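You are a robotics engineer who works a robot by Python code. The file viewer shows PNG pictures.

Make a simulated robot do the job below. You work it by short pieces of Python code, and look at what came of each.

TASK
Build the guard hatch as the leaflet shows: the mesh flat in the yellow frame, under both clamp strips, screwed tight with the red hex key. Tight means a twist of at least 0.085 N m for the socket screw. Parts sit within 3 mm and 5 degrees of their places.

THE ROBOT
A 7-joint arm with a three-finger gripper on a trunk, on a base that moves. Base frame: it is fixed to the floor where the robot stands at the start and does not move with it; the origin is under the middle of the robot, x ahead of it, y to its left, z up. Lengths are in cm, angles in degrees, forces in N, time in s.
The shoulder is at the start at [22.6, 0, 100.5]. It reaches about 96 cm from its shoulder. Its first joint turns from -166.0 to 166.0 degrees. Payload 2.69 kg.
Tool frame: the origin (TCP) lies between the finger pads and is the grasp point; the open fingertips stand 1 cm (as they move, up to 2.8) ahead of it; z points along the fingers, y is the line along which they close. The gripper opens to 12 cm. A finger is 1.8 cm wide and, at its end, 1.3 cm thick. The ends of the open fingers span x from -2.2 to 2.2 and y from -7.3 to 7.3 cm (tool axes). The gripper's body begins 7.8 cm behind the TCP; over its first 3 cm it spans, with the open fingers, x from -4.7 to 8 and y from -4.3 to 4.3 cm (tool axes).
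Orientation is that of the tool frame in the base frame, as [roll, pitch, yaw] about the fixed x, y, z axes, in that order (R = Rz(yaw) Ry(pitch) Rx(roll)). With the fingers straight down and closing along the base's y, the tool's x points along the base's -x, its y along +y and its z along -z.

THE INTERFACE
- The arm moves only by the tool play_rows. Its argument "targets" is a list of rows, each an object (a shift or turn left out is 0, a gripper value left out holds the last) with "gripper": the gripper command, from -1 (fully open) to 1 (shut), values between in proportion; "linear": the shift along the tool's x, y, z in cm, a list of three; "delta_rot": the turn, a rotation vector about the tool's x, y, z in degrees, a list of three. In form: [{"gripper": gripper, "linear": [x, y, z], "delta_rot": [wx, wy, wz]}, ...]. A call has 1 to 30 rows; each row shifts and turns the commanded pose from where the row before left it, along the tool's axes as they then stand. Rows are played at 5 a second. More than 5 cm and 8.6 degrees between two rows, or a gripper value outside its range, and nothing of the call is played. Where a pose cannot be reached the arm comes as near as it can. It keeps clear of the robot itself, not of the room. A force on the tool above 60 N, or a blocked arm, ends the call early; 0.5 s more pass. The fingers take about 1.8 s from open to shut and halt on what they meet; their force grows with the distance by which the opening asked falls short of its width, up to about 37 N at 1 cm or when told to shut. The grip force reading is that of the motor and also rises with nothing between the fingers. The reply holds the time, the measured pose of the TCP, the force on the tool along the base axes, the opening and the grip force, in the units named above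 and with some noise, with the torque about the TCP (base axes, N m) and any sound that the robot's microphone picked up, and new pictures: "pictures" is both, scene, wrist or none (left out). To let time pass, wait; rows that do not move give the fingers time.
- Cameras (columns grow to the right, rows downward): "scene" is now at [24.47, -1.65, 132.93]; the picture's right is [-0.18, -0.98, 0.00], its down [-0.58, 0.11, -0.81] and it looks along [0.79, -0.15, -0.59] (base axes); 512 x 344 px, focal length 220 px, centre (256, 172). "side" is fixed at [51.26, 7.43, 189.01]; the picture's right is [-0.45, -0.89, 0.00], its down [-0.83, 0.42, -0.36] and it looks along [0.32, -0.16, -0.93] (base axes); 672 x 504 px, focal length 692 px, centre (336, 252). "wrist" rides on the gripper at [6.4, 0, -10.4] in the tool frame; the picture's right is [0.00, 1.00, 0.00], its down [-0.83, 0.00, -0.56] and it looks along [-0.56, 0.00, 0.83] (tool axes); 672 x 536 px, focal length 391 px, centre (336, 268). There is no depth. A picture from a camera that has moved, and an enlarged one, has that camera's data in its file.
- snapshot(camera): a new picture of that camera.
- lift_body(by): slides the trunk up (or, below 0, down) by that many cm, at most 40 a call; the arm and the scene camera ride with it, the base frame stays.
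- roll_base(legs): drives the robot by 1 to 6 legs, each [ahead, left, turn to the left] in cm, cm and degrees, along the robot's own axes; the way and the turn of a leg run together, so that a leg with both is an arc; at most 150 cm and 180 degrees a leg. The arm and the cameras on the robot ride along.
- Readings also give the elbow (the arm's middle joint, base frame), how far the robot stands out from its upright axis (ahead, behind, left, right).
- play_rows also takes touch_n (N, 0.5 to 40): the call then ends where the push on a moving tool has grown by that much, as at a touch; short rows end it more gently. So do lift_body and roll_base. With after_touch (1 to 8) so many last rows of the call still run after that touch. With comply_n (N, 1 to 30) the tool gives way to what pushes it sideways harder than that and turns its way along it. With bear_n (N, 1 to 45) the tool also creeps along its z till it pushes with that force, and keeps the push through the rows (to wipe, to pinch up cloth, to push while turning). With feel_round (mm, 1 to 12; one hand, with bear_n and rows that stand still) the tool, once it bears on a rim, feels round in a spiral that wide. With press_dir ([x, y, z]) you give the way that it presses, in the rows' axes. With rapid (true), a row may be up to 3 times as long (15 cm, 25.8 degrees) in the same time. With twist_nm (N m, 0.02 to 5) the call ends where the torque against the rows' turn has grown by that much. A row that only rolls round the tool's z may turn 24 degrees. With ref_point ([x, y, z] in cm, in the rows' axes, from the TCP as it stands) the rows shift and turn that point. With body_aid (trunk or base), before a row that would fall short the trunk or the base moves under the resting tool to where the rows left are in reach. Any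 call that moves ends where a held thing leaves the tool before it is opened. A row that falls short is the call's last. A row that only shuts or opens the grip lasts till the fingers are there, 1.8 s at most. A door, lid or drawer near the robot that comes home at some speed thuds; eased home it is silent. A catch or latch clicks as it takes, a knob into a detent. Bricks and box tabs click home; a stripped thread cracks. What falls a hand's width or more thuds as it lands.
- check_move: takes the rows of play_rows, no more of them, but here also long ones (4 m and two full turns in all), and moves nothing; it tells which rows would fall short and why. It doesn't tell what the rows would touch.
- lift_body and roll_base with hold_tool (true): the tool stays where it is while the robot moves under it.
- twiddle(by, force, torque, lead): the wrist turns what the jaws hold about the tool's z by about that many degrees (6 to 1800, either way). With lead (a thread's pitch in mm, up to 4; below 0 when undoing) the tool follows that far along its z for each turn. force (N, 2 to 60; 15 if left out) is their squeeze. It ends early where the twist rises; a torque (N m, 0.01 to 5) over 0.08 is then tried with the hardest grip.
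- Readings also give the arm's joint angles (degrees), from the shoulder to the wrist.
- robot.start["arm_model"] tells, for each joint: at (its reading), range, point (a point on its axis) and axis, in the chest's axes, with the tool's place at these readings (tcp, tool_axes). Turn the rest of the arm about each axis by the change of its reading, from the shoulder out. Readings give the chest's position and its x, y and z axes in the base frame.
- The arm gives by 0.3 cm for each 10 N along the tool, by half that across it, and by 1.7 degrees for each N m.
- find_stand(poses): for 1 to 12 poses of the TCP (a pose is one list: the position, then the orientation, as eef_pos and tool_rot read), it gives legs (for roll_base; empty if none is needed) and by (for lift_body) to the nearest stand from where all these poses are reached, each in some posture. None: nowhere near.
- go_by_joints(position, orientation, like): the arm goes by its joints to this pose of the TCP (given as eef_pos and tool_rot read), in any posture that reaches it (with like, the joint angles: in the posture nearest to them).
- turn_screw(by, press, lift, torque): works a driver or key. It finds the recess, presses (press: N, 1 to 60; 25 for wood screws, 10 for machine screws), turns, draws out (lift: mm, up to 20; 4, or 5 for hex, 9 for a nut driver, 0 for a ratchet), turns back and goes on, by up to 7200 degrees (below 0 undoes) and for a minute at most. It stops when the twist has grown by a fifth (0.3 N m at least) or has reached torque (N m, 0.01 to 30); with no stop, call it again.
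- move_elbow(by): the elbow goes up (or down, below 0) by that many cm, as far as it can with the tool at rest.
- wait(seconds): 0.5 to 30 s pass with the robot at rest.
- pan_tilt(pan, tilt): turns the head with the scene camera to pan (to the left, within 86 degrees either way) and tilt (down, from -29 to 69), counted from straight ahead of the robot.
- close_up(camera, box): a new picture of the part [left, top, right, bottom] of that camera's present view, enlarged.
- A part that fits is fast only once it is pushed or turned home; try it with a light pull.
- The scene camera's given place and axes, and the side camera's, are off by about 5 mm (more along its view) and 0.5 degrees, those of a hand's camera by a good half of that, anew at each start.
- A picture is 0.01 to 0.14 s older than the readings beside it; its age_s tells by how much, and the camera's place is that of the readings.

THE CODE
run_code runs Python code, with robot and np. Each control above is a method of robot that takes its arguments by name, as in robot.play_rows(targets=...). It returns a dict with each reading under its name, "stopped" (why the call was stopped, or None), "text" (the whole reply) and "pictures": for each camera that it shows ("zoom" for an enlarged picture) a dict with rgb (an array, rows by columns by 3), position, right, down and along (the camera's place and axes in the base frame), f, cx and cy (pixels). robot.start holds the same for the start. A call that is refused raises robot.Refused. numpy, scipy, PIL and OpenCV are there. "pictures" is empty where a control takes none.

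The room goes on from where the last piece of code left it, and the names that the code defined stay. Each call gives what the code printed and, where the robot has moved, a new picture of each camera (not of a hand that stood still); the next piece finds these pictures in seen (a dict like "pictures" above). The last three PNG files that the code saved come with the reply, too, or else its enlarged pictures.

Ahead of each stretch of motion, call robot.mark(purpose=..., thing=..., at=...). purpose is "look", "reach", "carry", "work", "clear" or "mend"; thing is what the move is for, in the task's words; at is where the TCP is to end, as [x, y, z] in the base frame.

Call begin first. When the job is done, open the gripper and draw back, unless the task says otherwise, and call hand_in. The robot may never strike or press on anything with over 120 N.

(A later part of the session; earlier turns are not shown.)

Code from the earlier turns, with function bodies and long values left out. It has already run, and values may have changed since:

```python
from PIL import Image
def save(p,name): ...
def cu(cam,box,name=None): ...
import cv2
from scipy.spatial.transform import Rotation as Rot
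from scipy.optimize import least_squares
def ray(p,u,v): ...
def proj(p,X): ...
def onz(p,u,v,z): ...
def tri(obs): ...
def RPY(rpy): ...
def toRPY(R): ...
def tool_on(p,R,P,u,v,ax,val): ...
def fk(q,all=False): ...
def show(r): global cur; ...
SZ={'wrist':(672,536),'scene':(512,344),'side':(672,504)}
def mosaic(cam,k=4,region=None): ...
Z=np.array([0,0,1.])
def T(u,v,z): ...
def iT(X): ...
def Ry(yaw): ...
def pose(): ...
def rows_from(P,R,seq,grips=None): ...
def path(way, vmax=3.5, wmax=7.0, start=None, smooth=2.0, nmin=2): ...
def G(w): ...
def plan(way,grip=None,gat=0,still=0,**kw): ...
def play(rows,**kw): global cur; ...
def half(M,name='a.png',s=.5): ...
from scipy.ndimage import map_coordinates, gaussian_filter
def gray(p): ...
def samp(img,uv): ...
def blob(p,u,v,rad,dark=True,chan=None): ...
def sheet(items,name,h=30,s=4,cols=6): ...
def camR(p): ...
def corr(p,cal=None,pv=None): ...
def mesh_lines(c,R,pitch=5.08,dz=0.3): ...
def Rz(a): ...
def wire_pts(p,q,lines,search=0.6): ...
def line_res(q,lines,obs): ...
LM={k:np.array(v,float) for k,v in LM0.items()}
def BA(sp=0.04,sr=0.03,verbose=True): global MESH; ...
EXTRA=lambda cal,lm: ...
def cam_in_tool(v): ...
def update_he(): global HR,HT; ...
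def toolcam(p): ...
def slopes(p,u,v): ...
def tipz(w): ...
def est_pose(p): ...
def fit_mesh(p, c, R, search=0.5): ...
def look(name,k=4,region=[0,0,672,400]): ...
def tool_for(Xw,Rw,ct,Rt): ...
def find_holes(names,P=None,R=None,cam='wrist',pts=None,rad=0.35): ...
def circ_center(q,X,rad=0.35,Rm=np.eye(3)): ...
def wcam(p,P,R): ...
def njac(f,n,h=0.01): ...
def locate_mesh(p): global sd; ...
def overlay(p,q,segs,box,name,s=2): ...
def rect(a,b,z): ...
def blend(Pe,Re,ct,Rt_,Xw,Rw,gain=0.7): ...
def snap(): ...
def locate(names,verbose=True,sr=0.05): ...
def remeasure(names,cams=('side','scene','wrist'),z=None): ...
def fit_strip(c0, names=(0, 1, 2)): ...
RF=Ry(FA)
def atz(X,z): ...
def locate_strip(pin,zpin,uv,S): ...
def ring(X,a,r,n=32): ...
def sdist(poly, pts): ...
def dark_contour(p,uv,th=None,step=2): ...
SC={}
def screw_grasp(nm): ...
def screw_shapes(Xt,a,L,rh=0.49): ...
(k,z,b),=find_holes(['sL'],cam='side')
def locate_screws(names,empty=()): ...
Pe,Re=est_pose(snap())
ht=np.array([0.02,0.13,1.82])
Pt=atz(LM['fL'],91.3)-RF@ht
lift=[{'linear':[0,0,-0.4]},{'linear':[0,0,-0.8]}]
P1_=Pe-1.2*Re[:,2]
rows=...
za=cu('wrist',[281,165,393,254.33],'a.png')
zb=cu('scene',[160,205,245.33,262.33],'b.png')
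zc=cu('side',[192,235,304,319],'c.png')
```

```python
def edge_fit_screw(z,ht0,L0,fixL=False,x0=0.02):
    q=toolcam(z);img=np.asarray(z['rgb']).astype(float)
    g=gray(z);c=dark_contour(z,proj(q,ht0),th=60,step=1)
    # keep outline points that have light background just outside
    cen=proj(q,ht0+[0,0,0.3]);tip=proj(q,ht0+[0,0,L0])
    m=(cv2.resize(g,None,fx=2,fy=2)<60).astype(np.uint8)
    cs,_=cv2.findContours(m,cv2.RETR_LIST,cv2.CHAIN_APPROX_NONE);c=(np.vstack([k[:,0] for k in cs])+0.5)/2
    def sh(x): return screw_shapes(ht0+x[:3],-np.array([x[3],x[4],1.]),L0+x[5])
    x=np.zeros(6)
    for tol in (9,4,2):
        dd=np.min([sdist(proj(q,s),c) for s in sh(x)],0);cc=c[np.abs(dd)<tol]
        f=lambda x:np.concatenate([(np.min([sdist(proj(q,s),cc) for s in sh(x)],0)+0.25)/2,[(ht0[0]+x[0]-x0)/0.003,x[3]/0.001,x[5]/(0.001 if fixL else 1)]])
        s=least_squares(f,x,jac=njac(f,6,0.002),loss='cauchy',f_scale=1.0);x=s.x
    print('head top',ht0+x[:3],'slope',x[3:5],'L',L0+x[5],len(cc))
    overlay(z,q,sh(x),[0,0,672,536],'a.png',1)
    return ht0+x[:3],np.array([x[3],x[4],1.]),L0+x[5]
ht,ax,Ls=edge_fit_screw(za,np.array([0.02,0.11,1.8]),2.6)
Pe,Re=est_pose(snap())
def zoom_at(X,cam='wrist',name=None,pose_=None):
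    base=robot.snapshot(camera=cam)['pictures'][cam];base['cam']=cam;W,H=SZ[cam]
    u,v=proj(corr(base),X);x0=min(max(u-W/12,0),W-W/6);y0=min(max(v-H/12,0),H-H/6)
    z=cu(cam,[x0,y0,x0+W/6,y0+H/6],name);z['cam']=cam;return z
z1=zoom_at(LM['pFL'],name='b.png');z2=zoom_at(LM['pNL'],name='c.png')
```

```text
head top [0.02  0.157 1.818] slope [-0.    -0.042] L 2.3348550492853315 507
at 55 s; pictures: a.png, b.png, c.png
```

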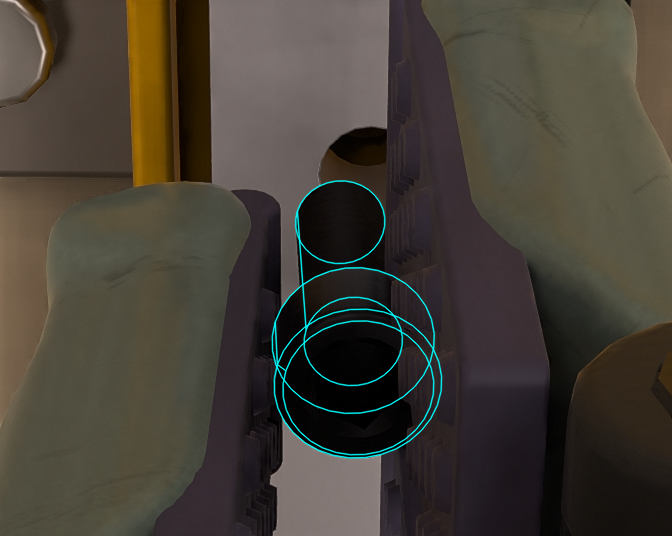

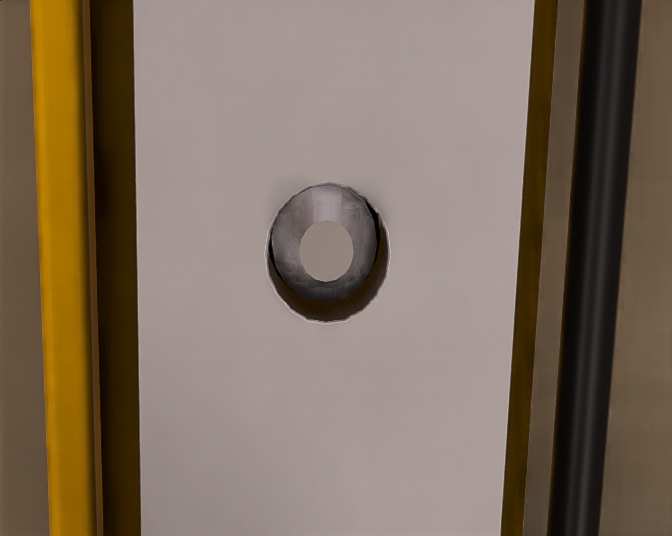

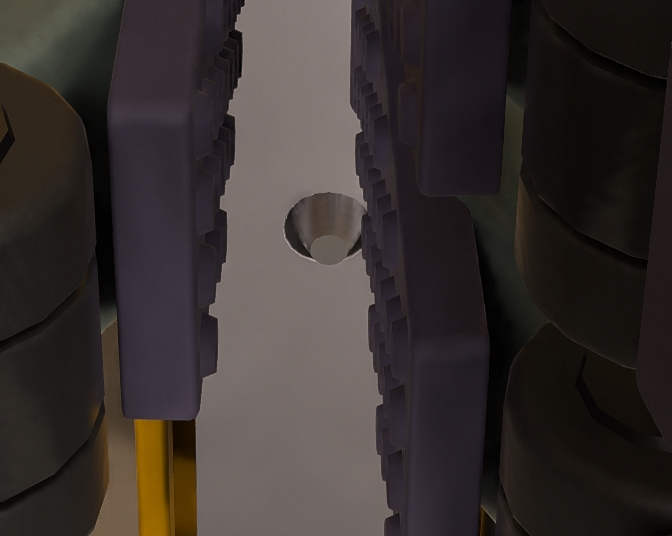

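```python
def ring_match(z,q,X,rad,search=45,a=Z,part=None):
    g=gaussian_filter(np.asarray(z['rgb']).astype(np.float32).mean(2),1.0);gy,gx=np.gradient(g)
    uv=proj(q,ring(X,a,rad,72))[:-1];t=np.roll(uv,-1,0)-np.roll(uv,1,0);n=np.stack([t[:,1],-t[:,0]],1);n/=np.linalg.norm(n,axis=1)[:,None]
    def score(D):
        P=uv[None]+D[:,None];return np.minimum(np.abs(samp(gx,P)*n[:,0]+samp(gy,P)*n[:,1]),12).__pow__(0.5).mean(1)
    r_=np.arange(-search,search+1);D=np.stack(np.meshgrid(r_,r_),-1).reshape(-1,2).astype(float)
    d=D[np.argmax(score(D))];r_=np.arange(-1,1.01,0.2);D=d+np.stack(np.meshgrid(r_,r_),-1).reshape(-1,2);s=score(D)
    return proj(q,X)+D[np.argmax(s)],s.max()
def locate_pins(side,extra=True,save_as='b.png'):
    Pe,Re=est_pose(snap());ob=[]
    for k,rad in [('pF'+side,0.15),('pN'+side,0.15)]+([('s'+side,0.35)] if extra else []):
        z=zoom_at(LM[k]);uv,s=ring_match(z,corr(z),LM[k],rad);ob.append((k,z,uv,rad,s))
    def un(x): return Pe+x[:3],Rot.from_rotvec(x[3:],degrees=True).as_matrix()@Re
    f=lambda x:np.concatenate([x/[.12,.12,.12,.07,.07,.07]]+[proj(wcam(z,*un(x)),LM[k])-uv for k,z,uv,_,_ in ob])
    s=least_squares(f,np.zeros(6),jac=njac(f,6),loss='soft_l1',f_scale=2);P,RR=un(s.x)
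    print('dx',s.x,'res',s.fun[6:],'scores',np.array([o[4] for o in ob]))
    ims=[]
    for k,z,uv,rad,_ in ob:
        u,v=np.clip(uv.astype(int),110,[560,425]);ims.append(overlay(z,wcam(z,P,RR),[ring(LM[k],Z,rad)],[u-110,v-110,u+110,v+110],None,2))
    Image.fromarray(np.hstack(ims)).save(save_as)
    return P,RR
tip=ht+ax*2.35
Pe,Re=locate_pins('L');print('tip',iT(Pe+Re@tip)-iT(LM['sL']),toRPY(Re))
```

```text
dx [-0.08  -0.042  0.107 -0.001  0.039  0.022] res [ -1.045   0.689  -1.07    2.057  24.159 -52.2  ] scores [2.985 2.768 1.762]
tip [0.024 0.207 0.81 ] [179.762  -0.065 -13.373]
at 55 s; pictures: b.png
```

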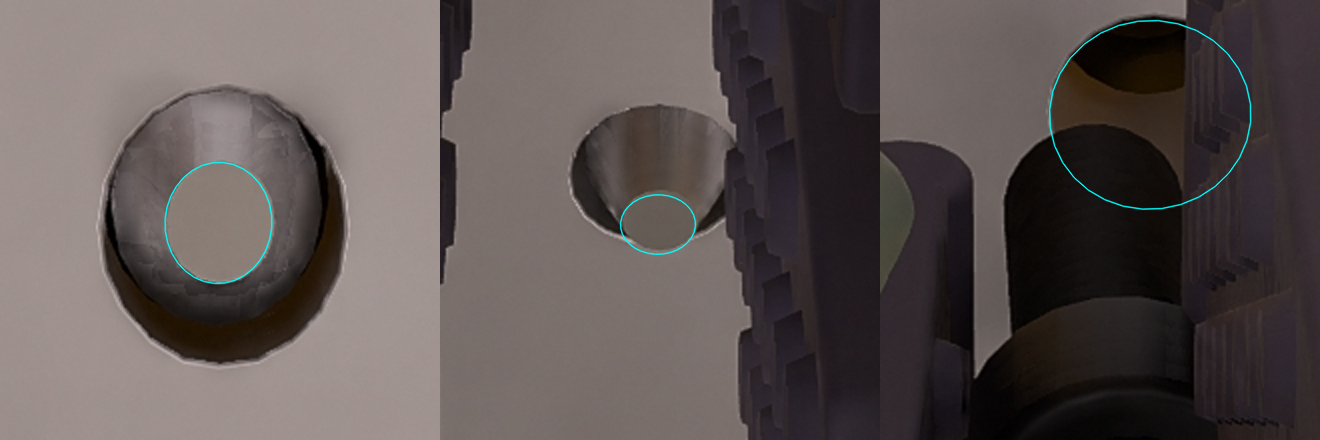

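```python
Pe,Re=locate_pins('L',False)
HLt=atz((LM['sL']+LM['fL'])/2,87.93)
Pn=HLt+0.17*Z-Re@tip
r=play(rows_from(Pe,Re,[((Pe+Pn)/2,Re),(Pn,Re)]))
Pe,Re=locate_pins('L',False);print('tip',iT(Pe+Re@tip)-iT(HLt),toRPY(Re))
za=cu('wrist',[281,165,393,254.33],'a.png');za['cam']='wrist'
```

```text
dx [-0.081 -0.034  0.134 -0.     0.006  0.005] res [-0.024 -0.033  0.063  0.115] scores [3.036 2.757]
time_s: 55.9 | eef_pos: [87.26, 5.55, 92.19] | tool_rot: [-180.0, -0.1, -13.4] | ft_force: [-0.1, 0.5, -0.2] | wrist_torque: [-0.03, -0.01, -0.01] | gripper_width: 0.71 | gripper_force: 11.6 | joint angles: [-71.8, 103.0, 71.6, 122.4, 69.0, 97.9, -40.6] | elbow: [63.91, 32.12, 109.69] | joints allow a turn about the tool's z of: [210.0, -80.0] | STOP: None
dx [ 0.081 -0.032  0.037 -0.     0.    -0.003] res [ 0.02  -0.048 -0.022  0.043] scores [2.883 2.409]
tip [0.005 0.018 0.213] [179.887   0.108 -13.372]
at 56 s; pictures: scene, wrist, side, b.png, a.png
```

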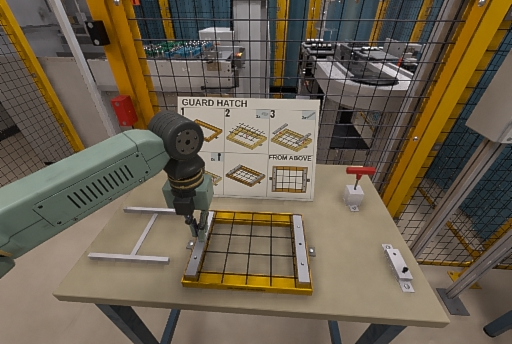

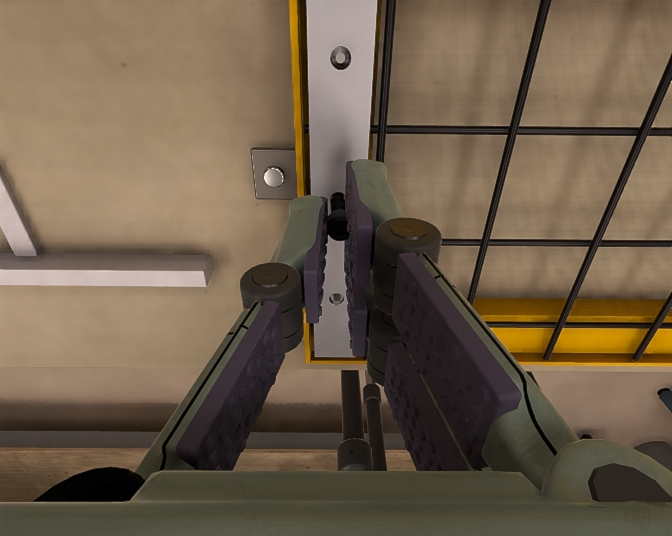

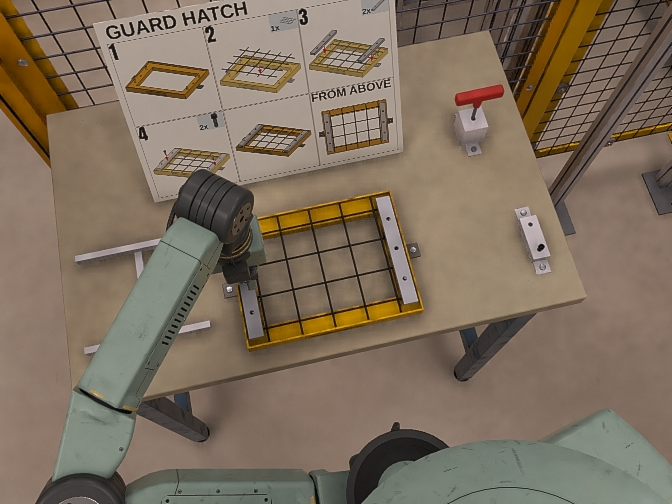

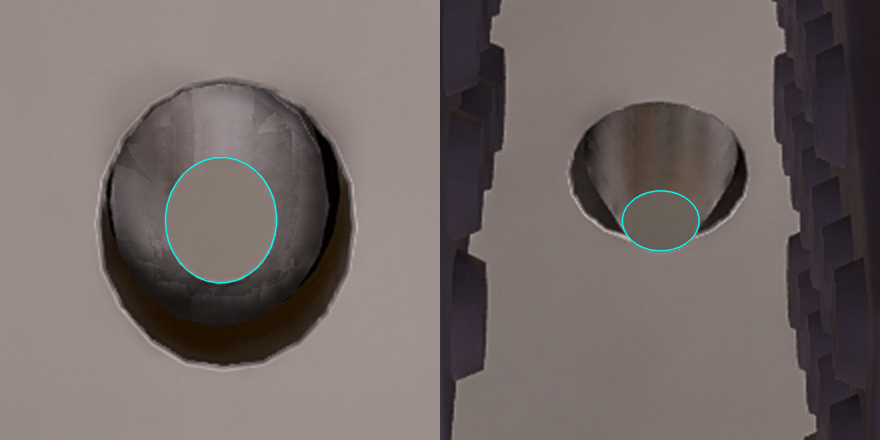

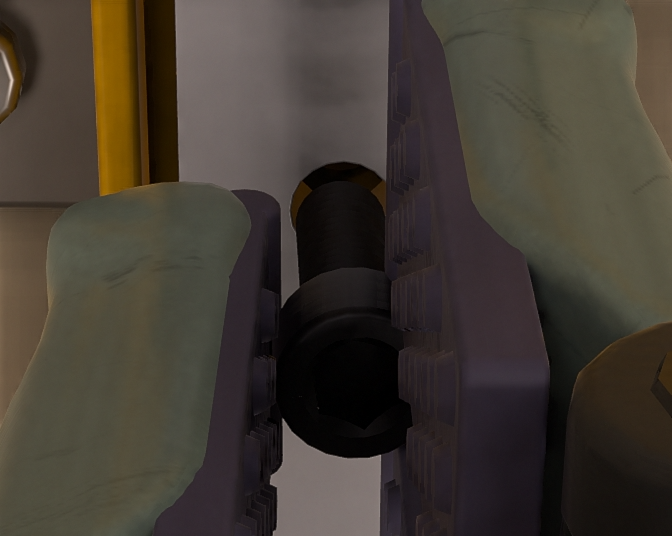

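```python
rows=[{'linear':[0,0.01,0.2]},{'linear':[0,0,0.2]}]+[{'linear':[0,-0.012,0.25]}]*4+[{'linear':[0,-0.004,0.1]}]*4
r=play(rows,touch_n=3)
Pe,Re=locate_pins('L',False);print('tip',iT(Pe+Re@tip)-iT(HLt),toRPY(Re))
za=cu('wrist',[281,165,393,254.33]);za['cam']='wrist'
h2_,a2_,_=edge_fit_screw(za,ht,1.0)
zb=cu('scene',[160,215,245.33,272.33],'c.png');zb['cam']='scene'
```

```text
time_s: 58.3 | eef_pos: [87.36, 5.43, 90.78] | tool_rot: [179.9, -0.1, -13.4] | ft_force: [-0.4, -0.5, 0.7] | wrist_torque: [-0.04, 0.02, -0.02] | gripper_width: 0.69 | gripper_force: 12.4 | joint angles: [-72.0, 102.0, 73.3, 123.4, 70.7, 96.7, -40.7] | elbow: [63.63, 32.46, 108.88] | joints allow a turn about the tool's z of: [210.0, -100.0] | stopped in row 10: the force on the tool changed by as much as was asked; the commanded pose now lies on the row's line, as far along as the tool got | STOP: stopped in row 10: the force on the tool changed by as much as was asked; the commanded pose now lies on the row's line, as far along as the tool got
dx [ 0.095  0.081  0.02   0.001 -0.001 -0.046] res [ 0.234 -0.027 -0.402  0.017] scores [2.851 2.507]
tip [ 0.05   0.079 -1.253] [179.91   -0.153 -13.37 ]
head top [0.02  0.079 1.792] slope [-0.     0.201] L 1.085658827091051 248
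at 58 s; pictures: scene, wrist, side, b.png, a.png, c.png
```

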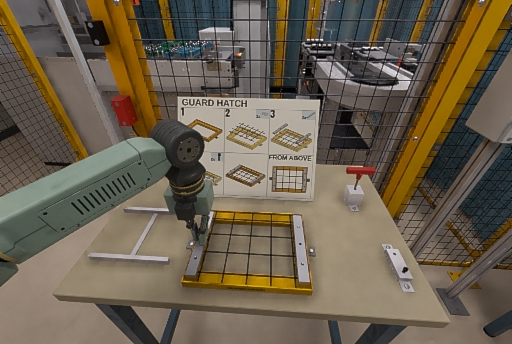

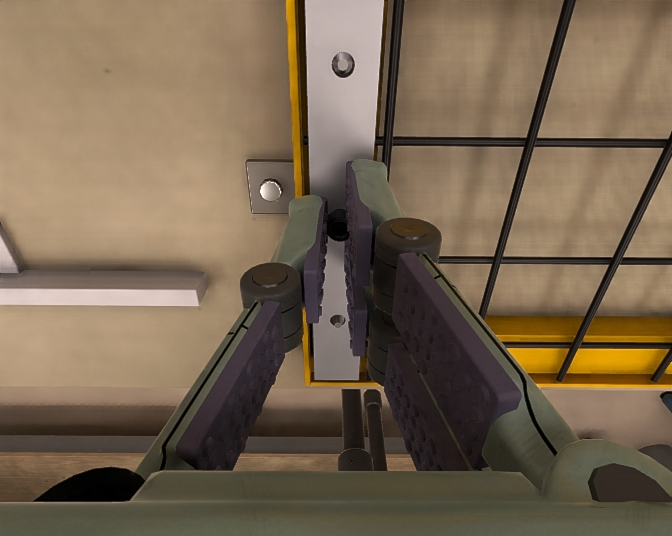

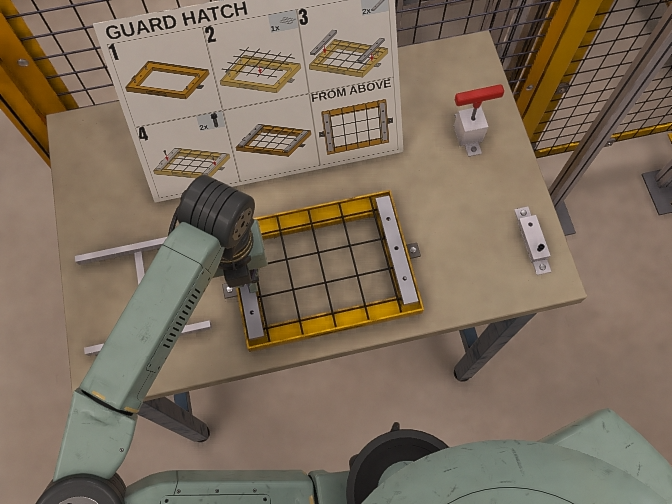

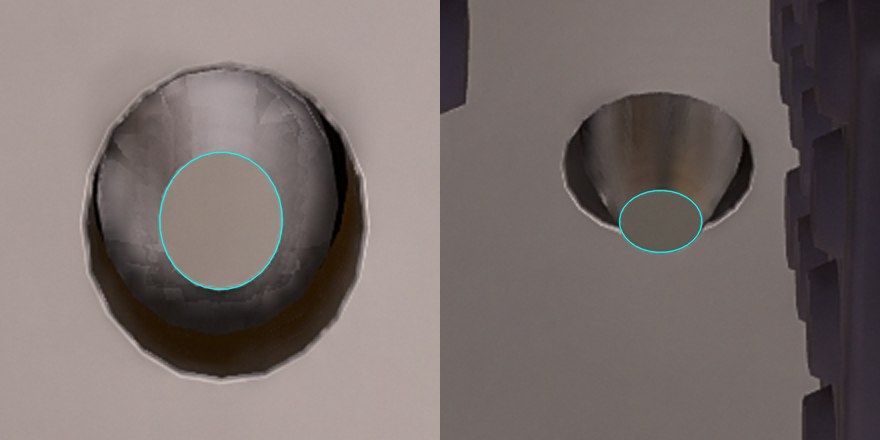

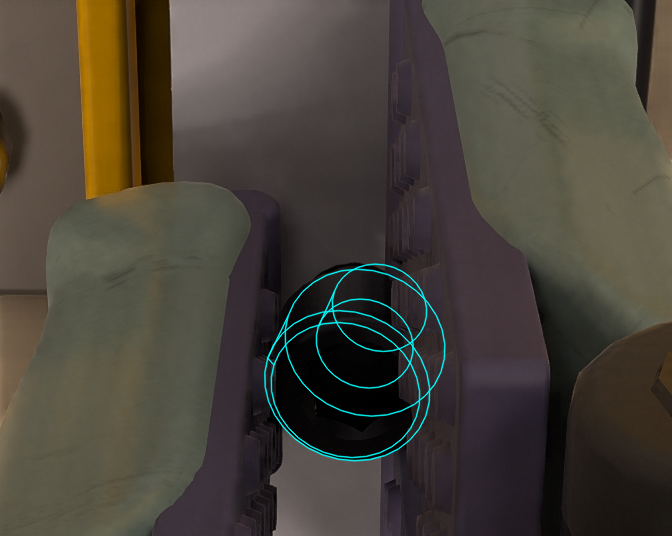

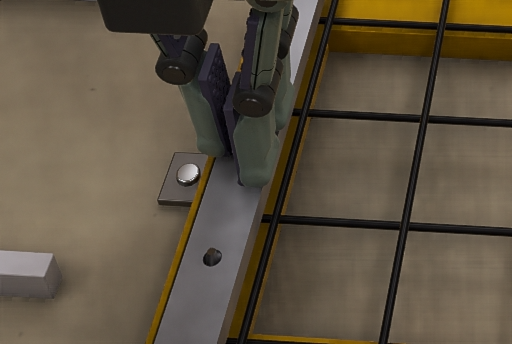

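```python
robot.mark(purpose='work',thing='socket screw',at=[float(x) for x in Pe])
z_before=Pe[2];print(Pe)
ref=[0.01,0.145,2.1]
rows=[{'delta_rot':[0,0,a]} for a in (8,16,22,22,22,22,22,22,22,16,8)]
try:
    r=play(rows,ref_point=ref,bear_n=3,twist_nm=0.15)
except robot.Refused as e: print('refused',e)
Pe,Re=locate_pins('L',False);print(Pe,'head',iT(Pe+Re@ht)-iT(HLt),toRPY(Re))
za=cu('wrist',[281,165,393,254.33],'a.png');za['cam']='wrist'
zb=cu('scene',[160,215,245.33,272.33],'c.png');zb['cam']='scene'
```

```text
[87.285  5.628 90.845]
time_s: 61.2 | eef_pos: [87.25, 5.35, 90.76] | tool_rot: [179.8, -0.1, 144.3] | ft_force: [0.2, 0.3, 3.0] | wrist_torque: [0.05, -0.03, 0.02] | gripper_width: 0.69 | gripper_force: 11.6 | joint angles: [-64.5, 83.9, 63.2, 123.7, 79.9, 115.7, 155.9] | elbow: [68.32, 31.4, 98.06] | joints allow a turn about the tool's z of: [10.0, -290.0] | STOP: None
dx [-0.037  0.023  0.507  0.004  0.015  1.009] res [ 1.391 -0.273 -0.86   0.218] scores [1.345 1.915]
[87.416  5.355 91.19 ] head [0.249 0.068 1.442] [179.856  -0.012 145.256]
at 61 s; pictures: scene, wrist, side, b.png, a.png, c.png
```

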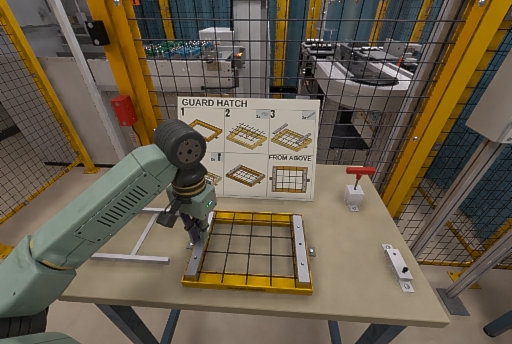

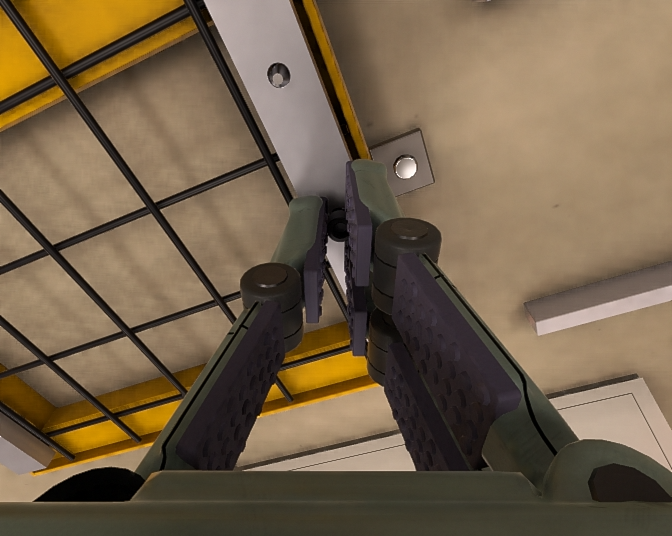

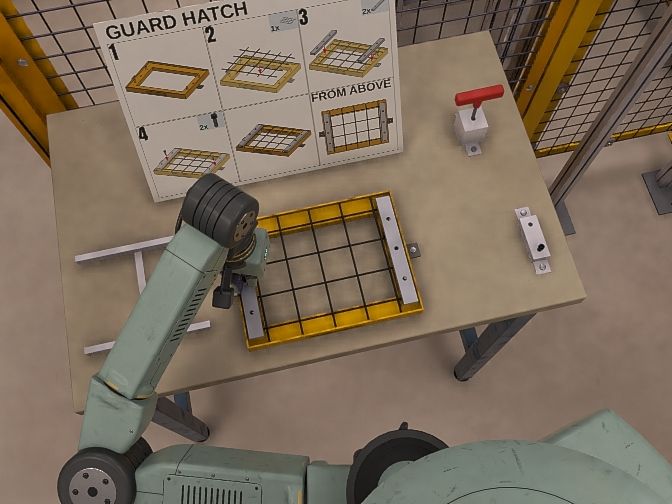

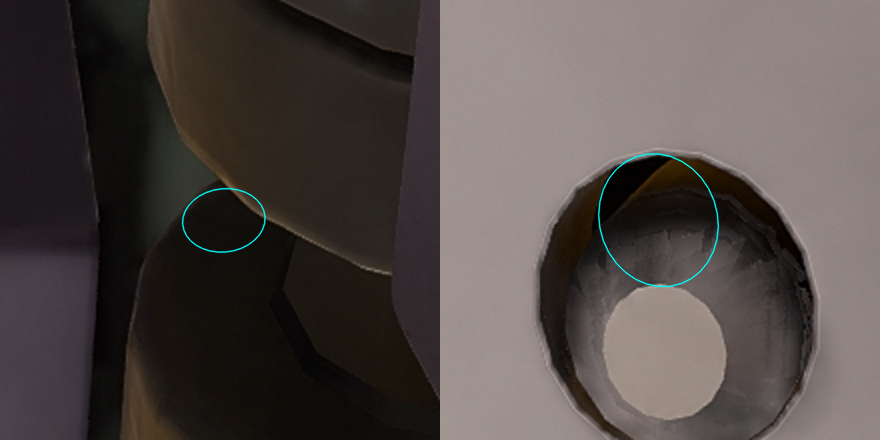

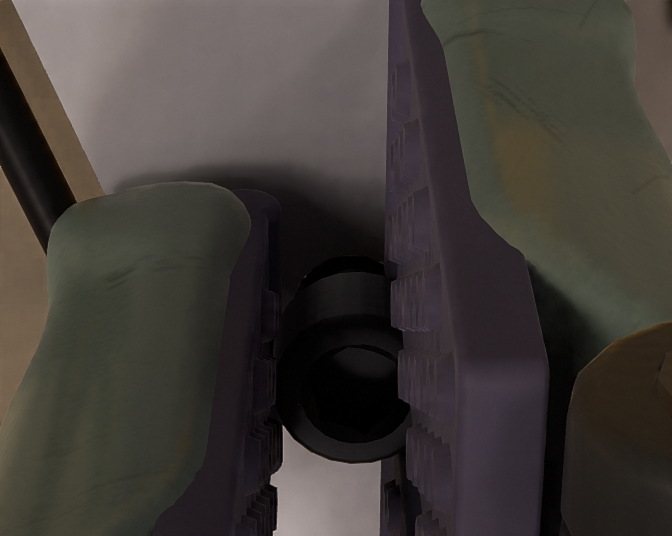

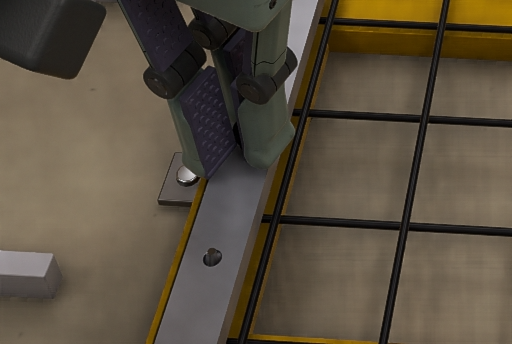

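```python
def one_pin(k,search=90):
    z=zoom_at(LM[k]);uv,s=ring_match(z,corr(z),LM[k],0.15,search=search);return z,uv,s
z,uv,s=one_pin('pNL');o,d=ray(toolcam(z),*uv);print(uv,s,d[:2]/d[2])
r=play([{'linear':[0,0,-0.1]},{'linear':[0,0,-0.11]},{},{},{}])
z,uv,s=one_pin('pNL');o,d=ray(toolcam(z),*uv);print(uv,s,d[:2]/d[2])
za=cu('wrist',[281,165,393,254.33],'a.png');za['cam']='wrist'
```

```text
[370.532 323.117] 3.4066402677372287 [-0.139 -0.134]
time_s: 62.3 | eef_pos: [87.26, 5.35, 90.77] | tool_rot: [-180.0, -0.2, 144.4] | ft_force: [0.8, 2.9, -2.3] | mean force: [0.4, 2.97, -2.34] | wrist_torque: [0.07, 0.02, -0.01] | gripper_width: 0.69 | gripper_force: 11.9 | joint angles: [-65.9, 86.7, 65.2, 123.7, 78.5, 112.4, 156.5] | elbow: [67.32, 31.92, 99.98] | joints allow a turn about the tool's z of: [10.0, -240.0] | STOP: None
[370.053 323.172] 3.420690817996971 [-0.139 -0.133]
at 62 s; pictures: scene, wrist, side, a.png
```

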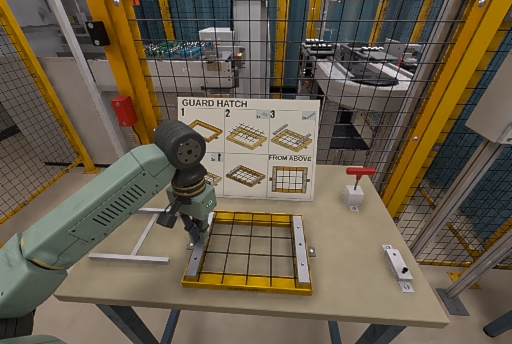

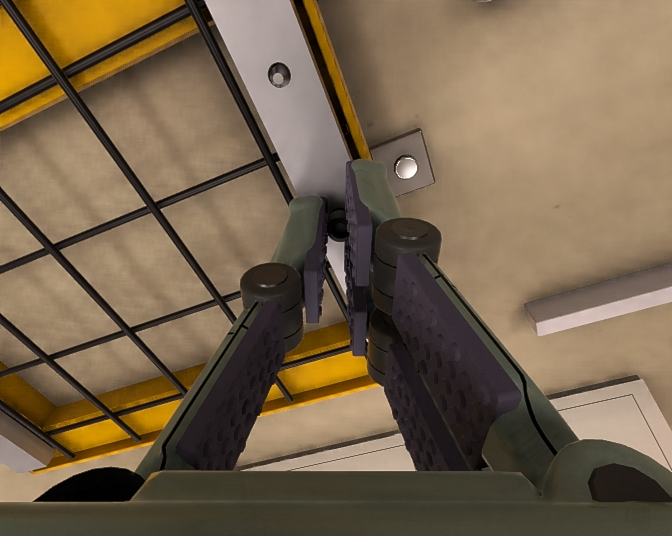

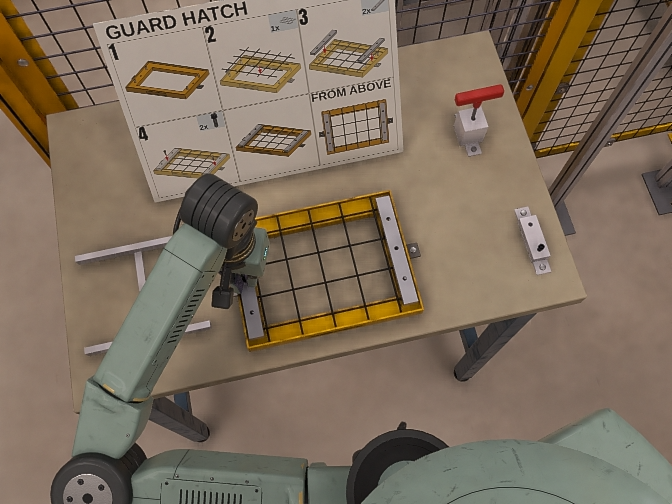

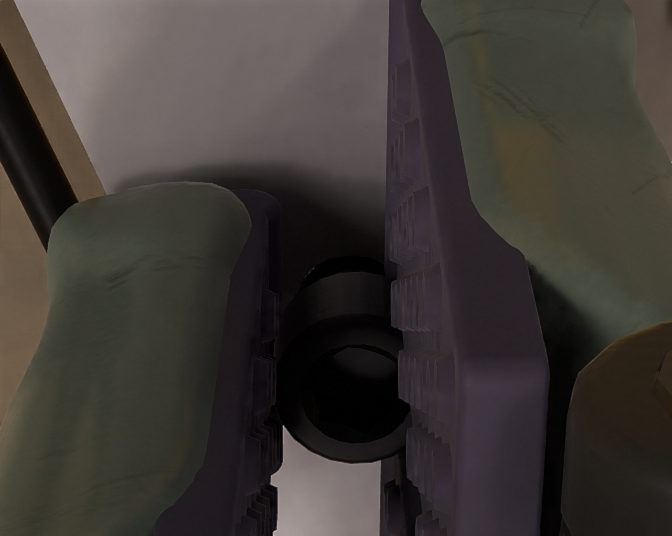

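```python
Pe,Re=est_pose(snap())
robot.mark(purpose='clear',thing='socket screw',at=[float(x) for x in Pe+2*Z])
r=play([{'gripper':G(2.0)},{'linear':[0,0,-0.5]},{'linear':[0,0,-0.7]},{'linear':[0,0,-0.8]}])
Pe,Re=est_pose(snap())
def screw_grasp(nm): return SC[nm]['top']-RF@np.array([0.01,0.12,1.82])
PS=screw_grasp('near')
robot.mark(purpose='reach',thing='socket screw',at=[float(x) for x in PS])
rows=plan([(atz(Pe+0.08*(PS-Pe),95),Ry(160)),(atz((Pe+PS)/2,95.5),Ry(250)),(atz(PS+0.04*(Pe-PS),94),Ry(341)),(PS+1.2*Z,RF)],start=(Pe,Re),vmax=3.0,wmax=8.0)
print(len(rows),robot.check_move(targets=rows)['text'])
r=play(rows)
Pe,Re=est_pose(snap())
z1=zoom_at(SC['far']['hole'],name='b.png');z2=zoom_at(SC['near']['top'],name='c.png')
```

```text
time_s: 64.0 | eef_pos: [87.28, 5.09, 93.0] | tool_rot: [-180.0, -0.2, 144.4] | ft_force: [-0.2, 0.2, -0.1] | wrist_torque: [-0.03, 0.03, 0.02] | gripper_width: 2.02 | gripper_force: 0.1 | joint angles: [-67.5, 94.0, 66.0, 122.1, 73.1, 107.9, 157.8] | elbow: [66.38, 32.35, 104.31] | joints allow a turn about the tool's z of: [10.0, -160.0] | STOP: None
28 every row is in reach
time_s: 70.1 | eef_pos: [71.67, -37.68, 90.89] | tool_rot: [179.9, -0.1, -13.5] | ft_force: [-0.8, 0.3, 0.7] | wrist_torque: [-0.04, 0.02, -0.03] | gripper_width: 2.02 | gripper_force: 0.0 | joint angles: [0.7, 108.6, 80.5, 112.4, 69.3, 91.3, -101.2] | elbow: [83.69, -3.7, 112.43] | joints allow a turn about the tool's z of: [270.0, -70.0] | STOP: None
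at 70 s; pictures: scene, wrist, side, b.png, c.png
```

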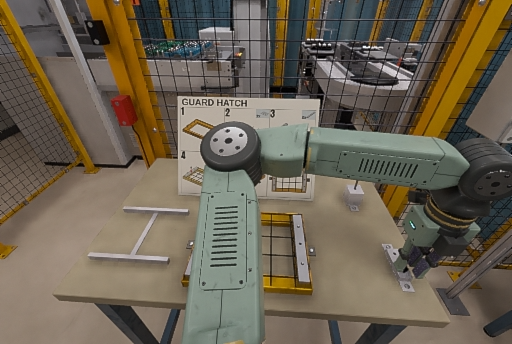

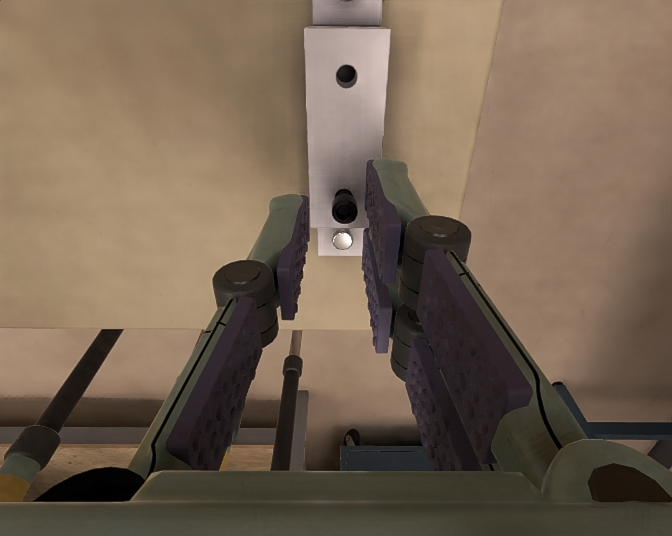

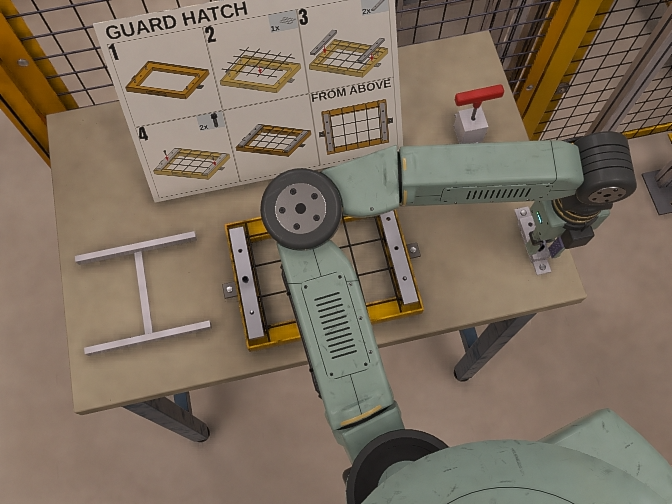

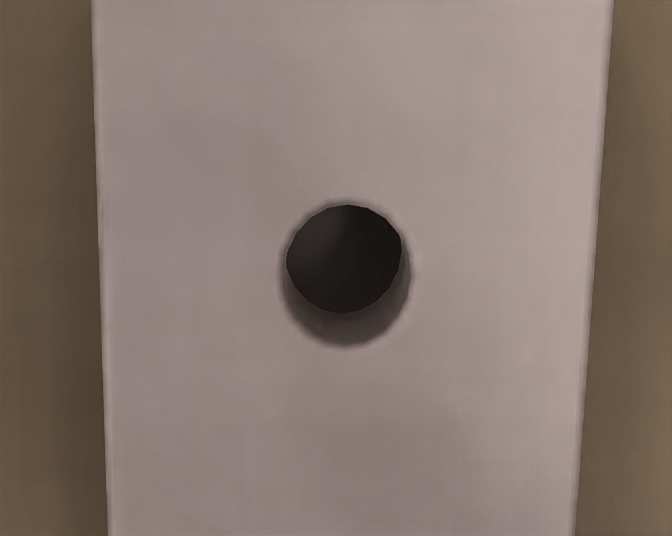

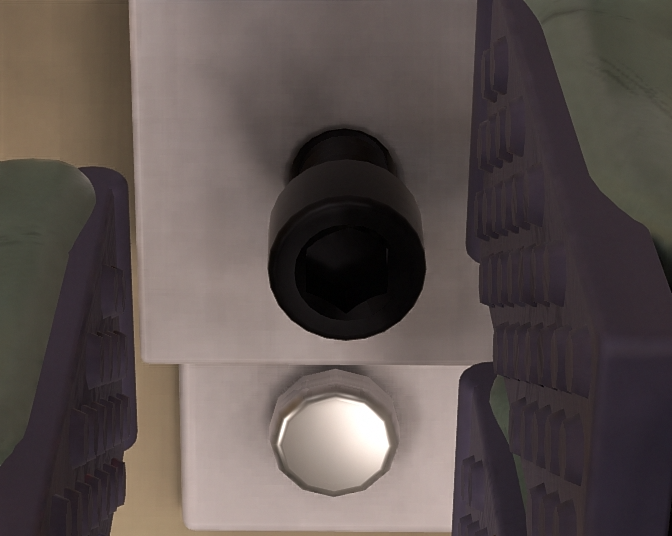

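```python
S=SC['near'];sh=[ring(S['hole'],Z,0.36)]+screw_shapes(S['top'],S['axis'],1.43)
c=dark_contour(z2,(346,260),th=55,step=4)
def un(x): return Pe+x[:3],Rot.from_rotvec(x[3:],degrees=True).as_matrix()@Re
f=lambda x:np.concatenate([x/[.1,.1,.1,.05,.05,.05],(proj(wcam(z1,*un(x)),SC['far']['hole'])-[347,275])/1.5,(np.min([sdist(proj(wcam(z2,*un(x)),s),c) for s in sh],0)+0.25)/6])
s=least_squares(f,np.zeros(6),jac=njac(f,6,0.003),loss='soft_l1');Pe,Re=un(s.x)
d=Re.T@(S['top']-0.3*S['axis']-Pe);print(s.x,s.fun[6:8],6*s.fun[8:].std(),d)
mv=d-[0.02,0.14,2.12];print(mv)
assert np.abs(mv[:2]).max()<0.4 and 0.8<mv[2]<1.4
r=play([{'linear':[float(mv[0]*.7),float(mv[1]*.7),float(mv[2]*.5)]},{'linear':[float(mv[0]*.2),float(mv[1]*.2),float(mv[2]*.5)]},{'gripper':G(0.4)}])
za=cu('wrist',[281,165,393,254.33],'a.png');za['cam']='wrist'
zc=cu('side',[192,235,304,319],'c.png');zc['cam']='side'
```

```text
[ 0.052  0.061  0.007 -0.005  0.012 -0.016] [ 0.986 -0.146] 3.063834234148673 [0.148 0.317 3.219]
[0.128 0.177 1.099]
time_s: 71.5 | eef_pos: [71.85, -37.84, 89.71] | tool_rot: [179.9, -0.1, -13.6] | ft_force: [-0.1, -0.9, -0.1] | wrist_torque: [0.0, 0.02, 0.0] | gripper_width: 0.76 | gripper_force: 8.5 | joint angles: [1.0, 107.9, 81.7, 112.7, 70.4, 90.4, -101.1] | elbow: [83.85, -3.68, 111.68] | joints allow a turn about the tool's z of: [270.0, -70.0] | STOP: None
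at 72 s; pictures: scene, wrist, side, a.png, c.png
```

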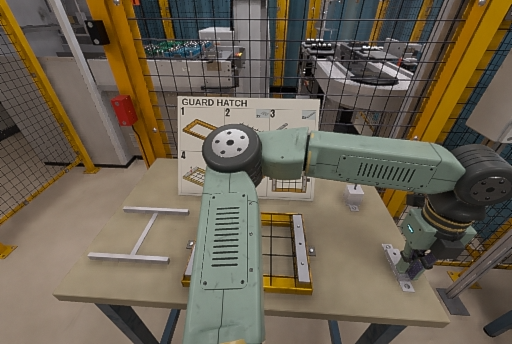

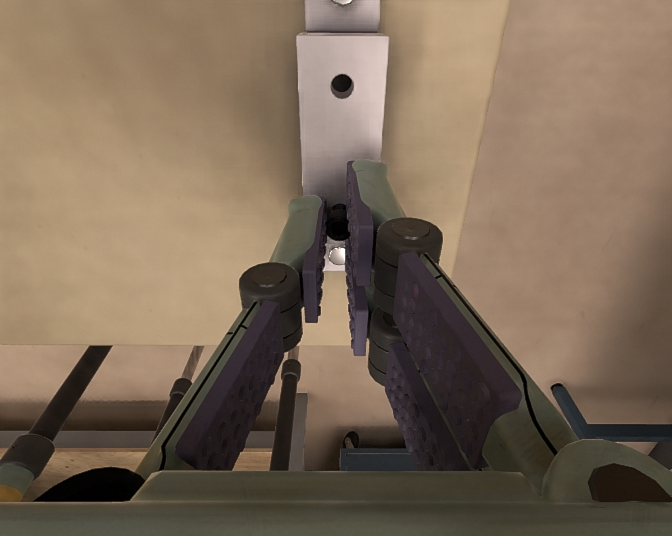

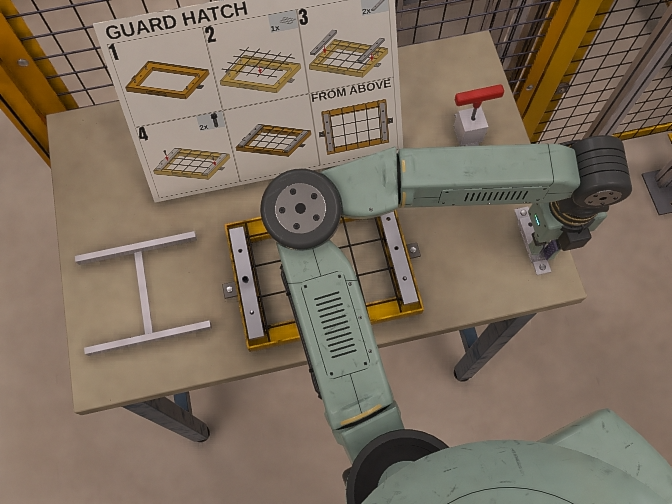

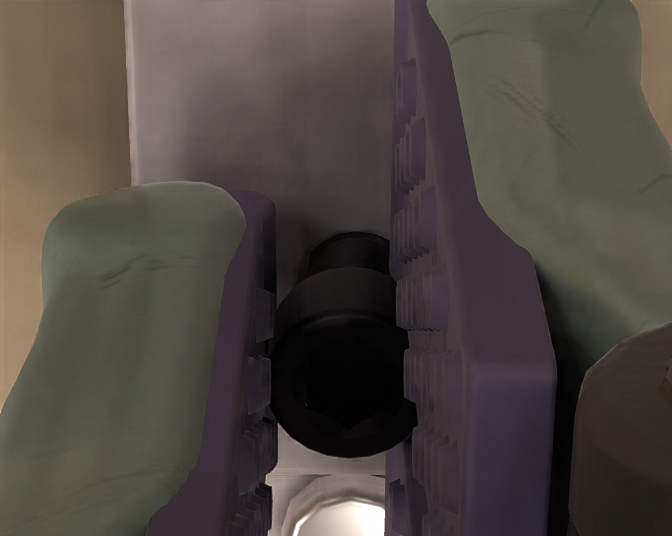

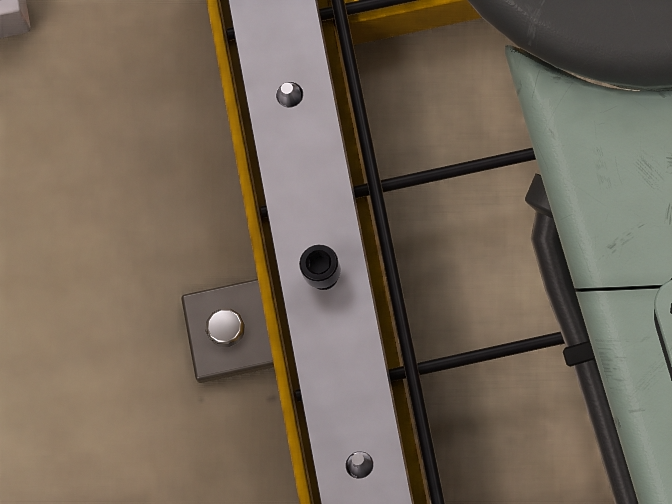

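```python
Pe,Re=est_pose(snap())
HRt=atz((LM['sR']+LM['fR'])/2,87.93)
Pt=HRt+0.6*Z-RF@np.array([0.02,0.13,4.2])
robot.mark(purpose='carry',thing='socket screw',at=[float(x) for x in atz(Pt,90.85)])
P1_=Pe-1.2*Re[:,2]
rows=lift+plan([(P1_+2.0*Z,Re),(atz(Pe+0.15*(Pt-Pe),94.8),RF),(atz(Pt+0.1*(Pe-Pt),94.5),RF),(Pt,RF)],start=(P1_,Re),vmax=2.6)
r=play(rows)
za=cu('wrist',[281,165,393,254.33]);za['cam']='wrist'
ht,ax,Ls=edge_fit_screw(za,np.array([0.02,0.12,1.82]),2.35)
tip=ht+ax*2.38
Pe,Re=locate_pins('R',False);print('tip',iT(Pe+Re@tip)-iT(HRt),toRPY(Re))
```

```text
time_s: 74.8 | eef_pos: [81.88, -17.8, 92.98] | tool_rot: [-179.9, -0.1, -13.6] | ft_force: [-0.3, -0.3, -0.2] | wrist_torque: [0.0, -0.02, 0.0] | gripper_width: 0.62 | gripper_force: 8.5 | joint angles: [-36.0, 104.9, 70.7, 124.0, 66.9, 97.0, -78.0] | elbow: [79.62, 17.54, 110.57] | joints allow a turn about the tool's z of: [250.0, -100.0] | STOP: None
head top [-0.065  0.108  1.948] slope [0.    0.036] L 2.4734647431125136 473
dx [ 0.047  0.147  0.028  0.004 -0.    -0.021] res [ 0.108 -0.02  -0.229  0.03 ] scores [3.129 2.986]
tip [ 0.124 -0.194  0.672] [179.984   0.004 -13.721]
at 75 s; pictures: scene, wrist, side, a.png, b.png
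```

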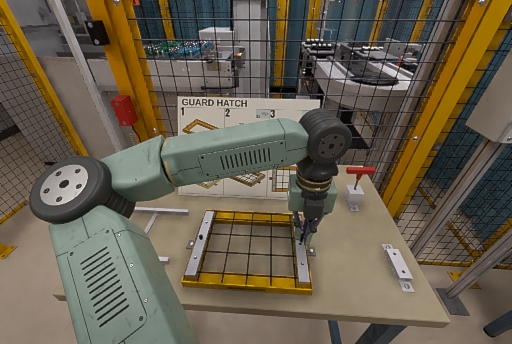

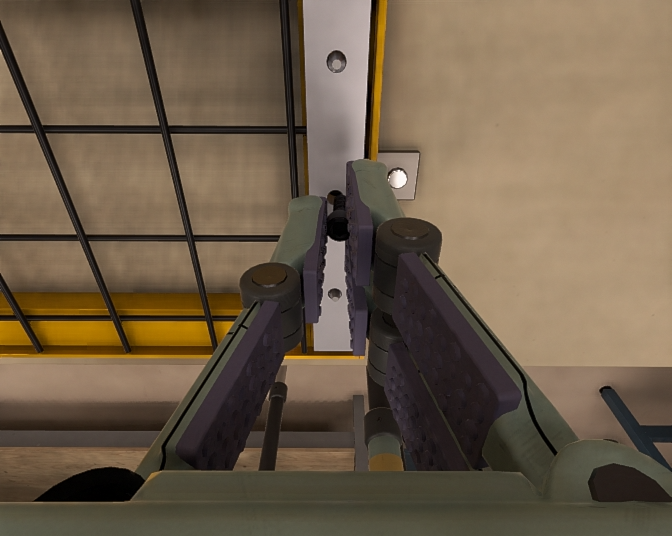

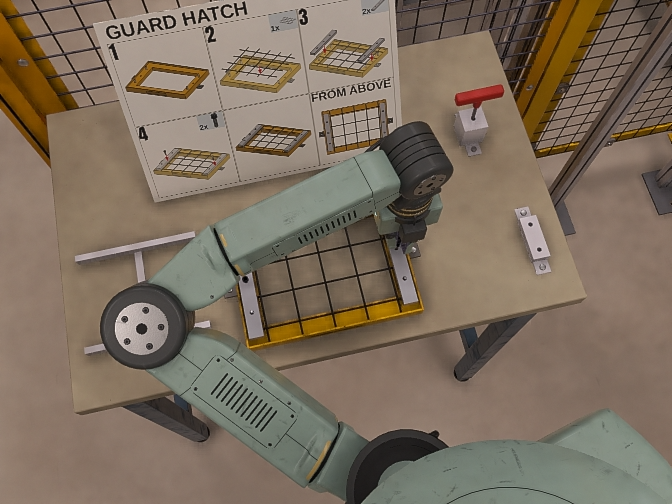

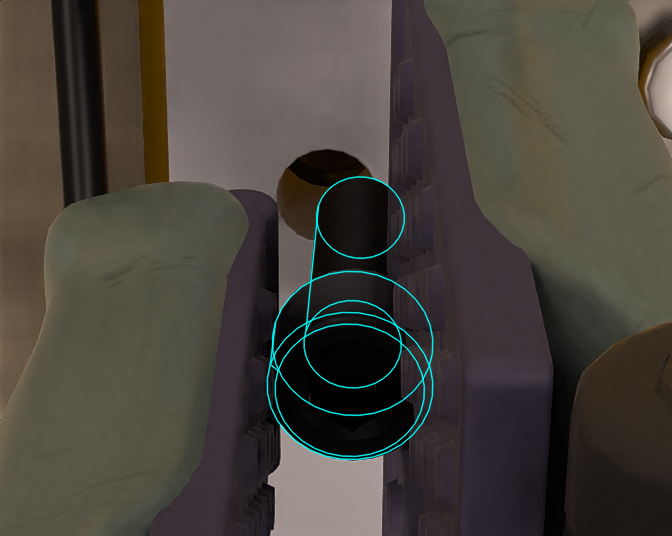

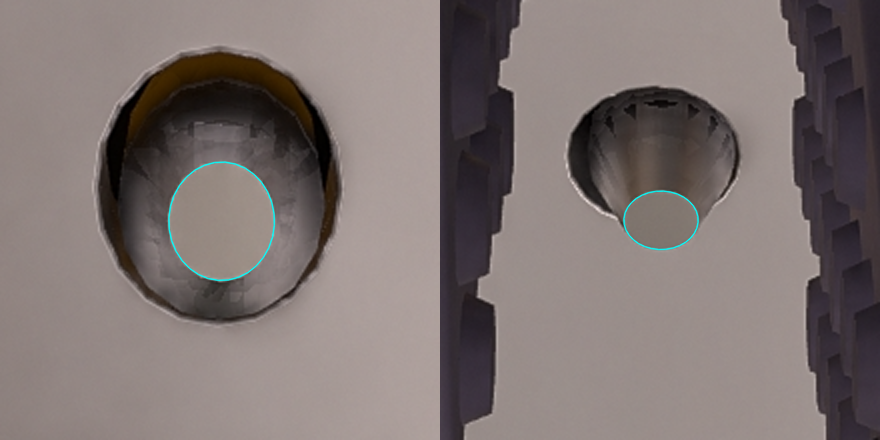

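```python
ht=np.array([0.02,0.11,1.81]);tip=np.array([0.04,0.193,4.16])
HRt=atz(0.75*LM['sR']+0.25*LM['fR'],87.93)
print('tip',iT(Pe+Re@tip)-iT(HRt))
Pn=HRt+0.17*Z-Re@tip
r=play(rows_from(Pe,Re,[((Pe+Pn)/2,Re),(Pn,Re)]))
Pe,Re=locate_pins('R',False);print('tip',iT(Pe+Re@tip)-iT(HRt),toRPY(Re))
za=cu('wrist',[281,165,393,254.33],'a.png');za['cam']='wrist'
```

```text
tip [ 0.215 -0.194  0.84 ]
time_s: 75.5 | eef_pos: [81.82, -17.52, 92.19] | tool_rot: [-179.8, -0.1, -13.6] | ft_force: [-0.6, -0.6, -0.2] | wrist_torque: [-0.04, 0.0, 0.02] | gripper_width: 0.62 | gripper_force: 7.5 | joint angles: [-36.5, 104.4, 71.4, 124.9, 67.6, 96.5, -78.1] | elbow: [79.89, 18.11, 110.43] | joints allow a turn about the tool's z of: [250.0, -100.0] | STOP: None
dx [ 0.025  0.129  0.013  0.003 -0.001 -0.053] res [ 0.291 -0.001 -0.492  0.006] scores [3.172 2.922]
tip [0.035 0.073 0.151] [-179.841   -0.211  -13.657]
at 76 s; pictures: scene, wrist, side, b.png, a.png
```

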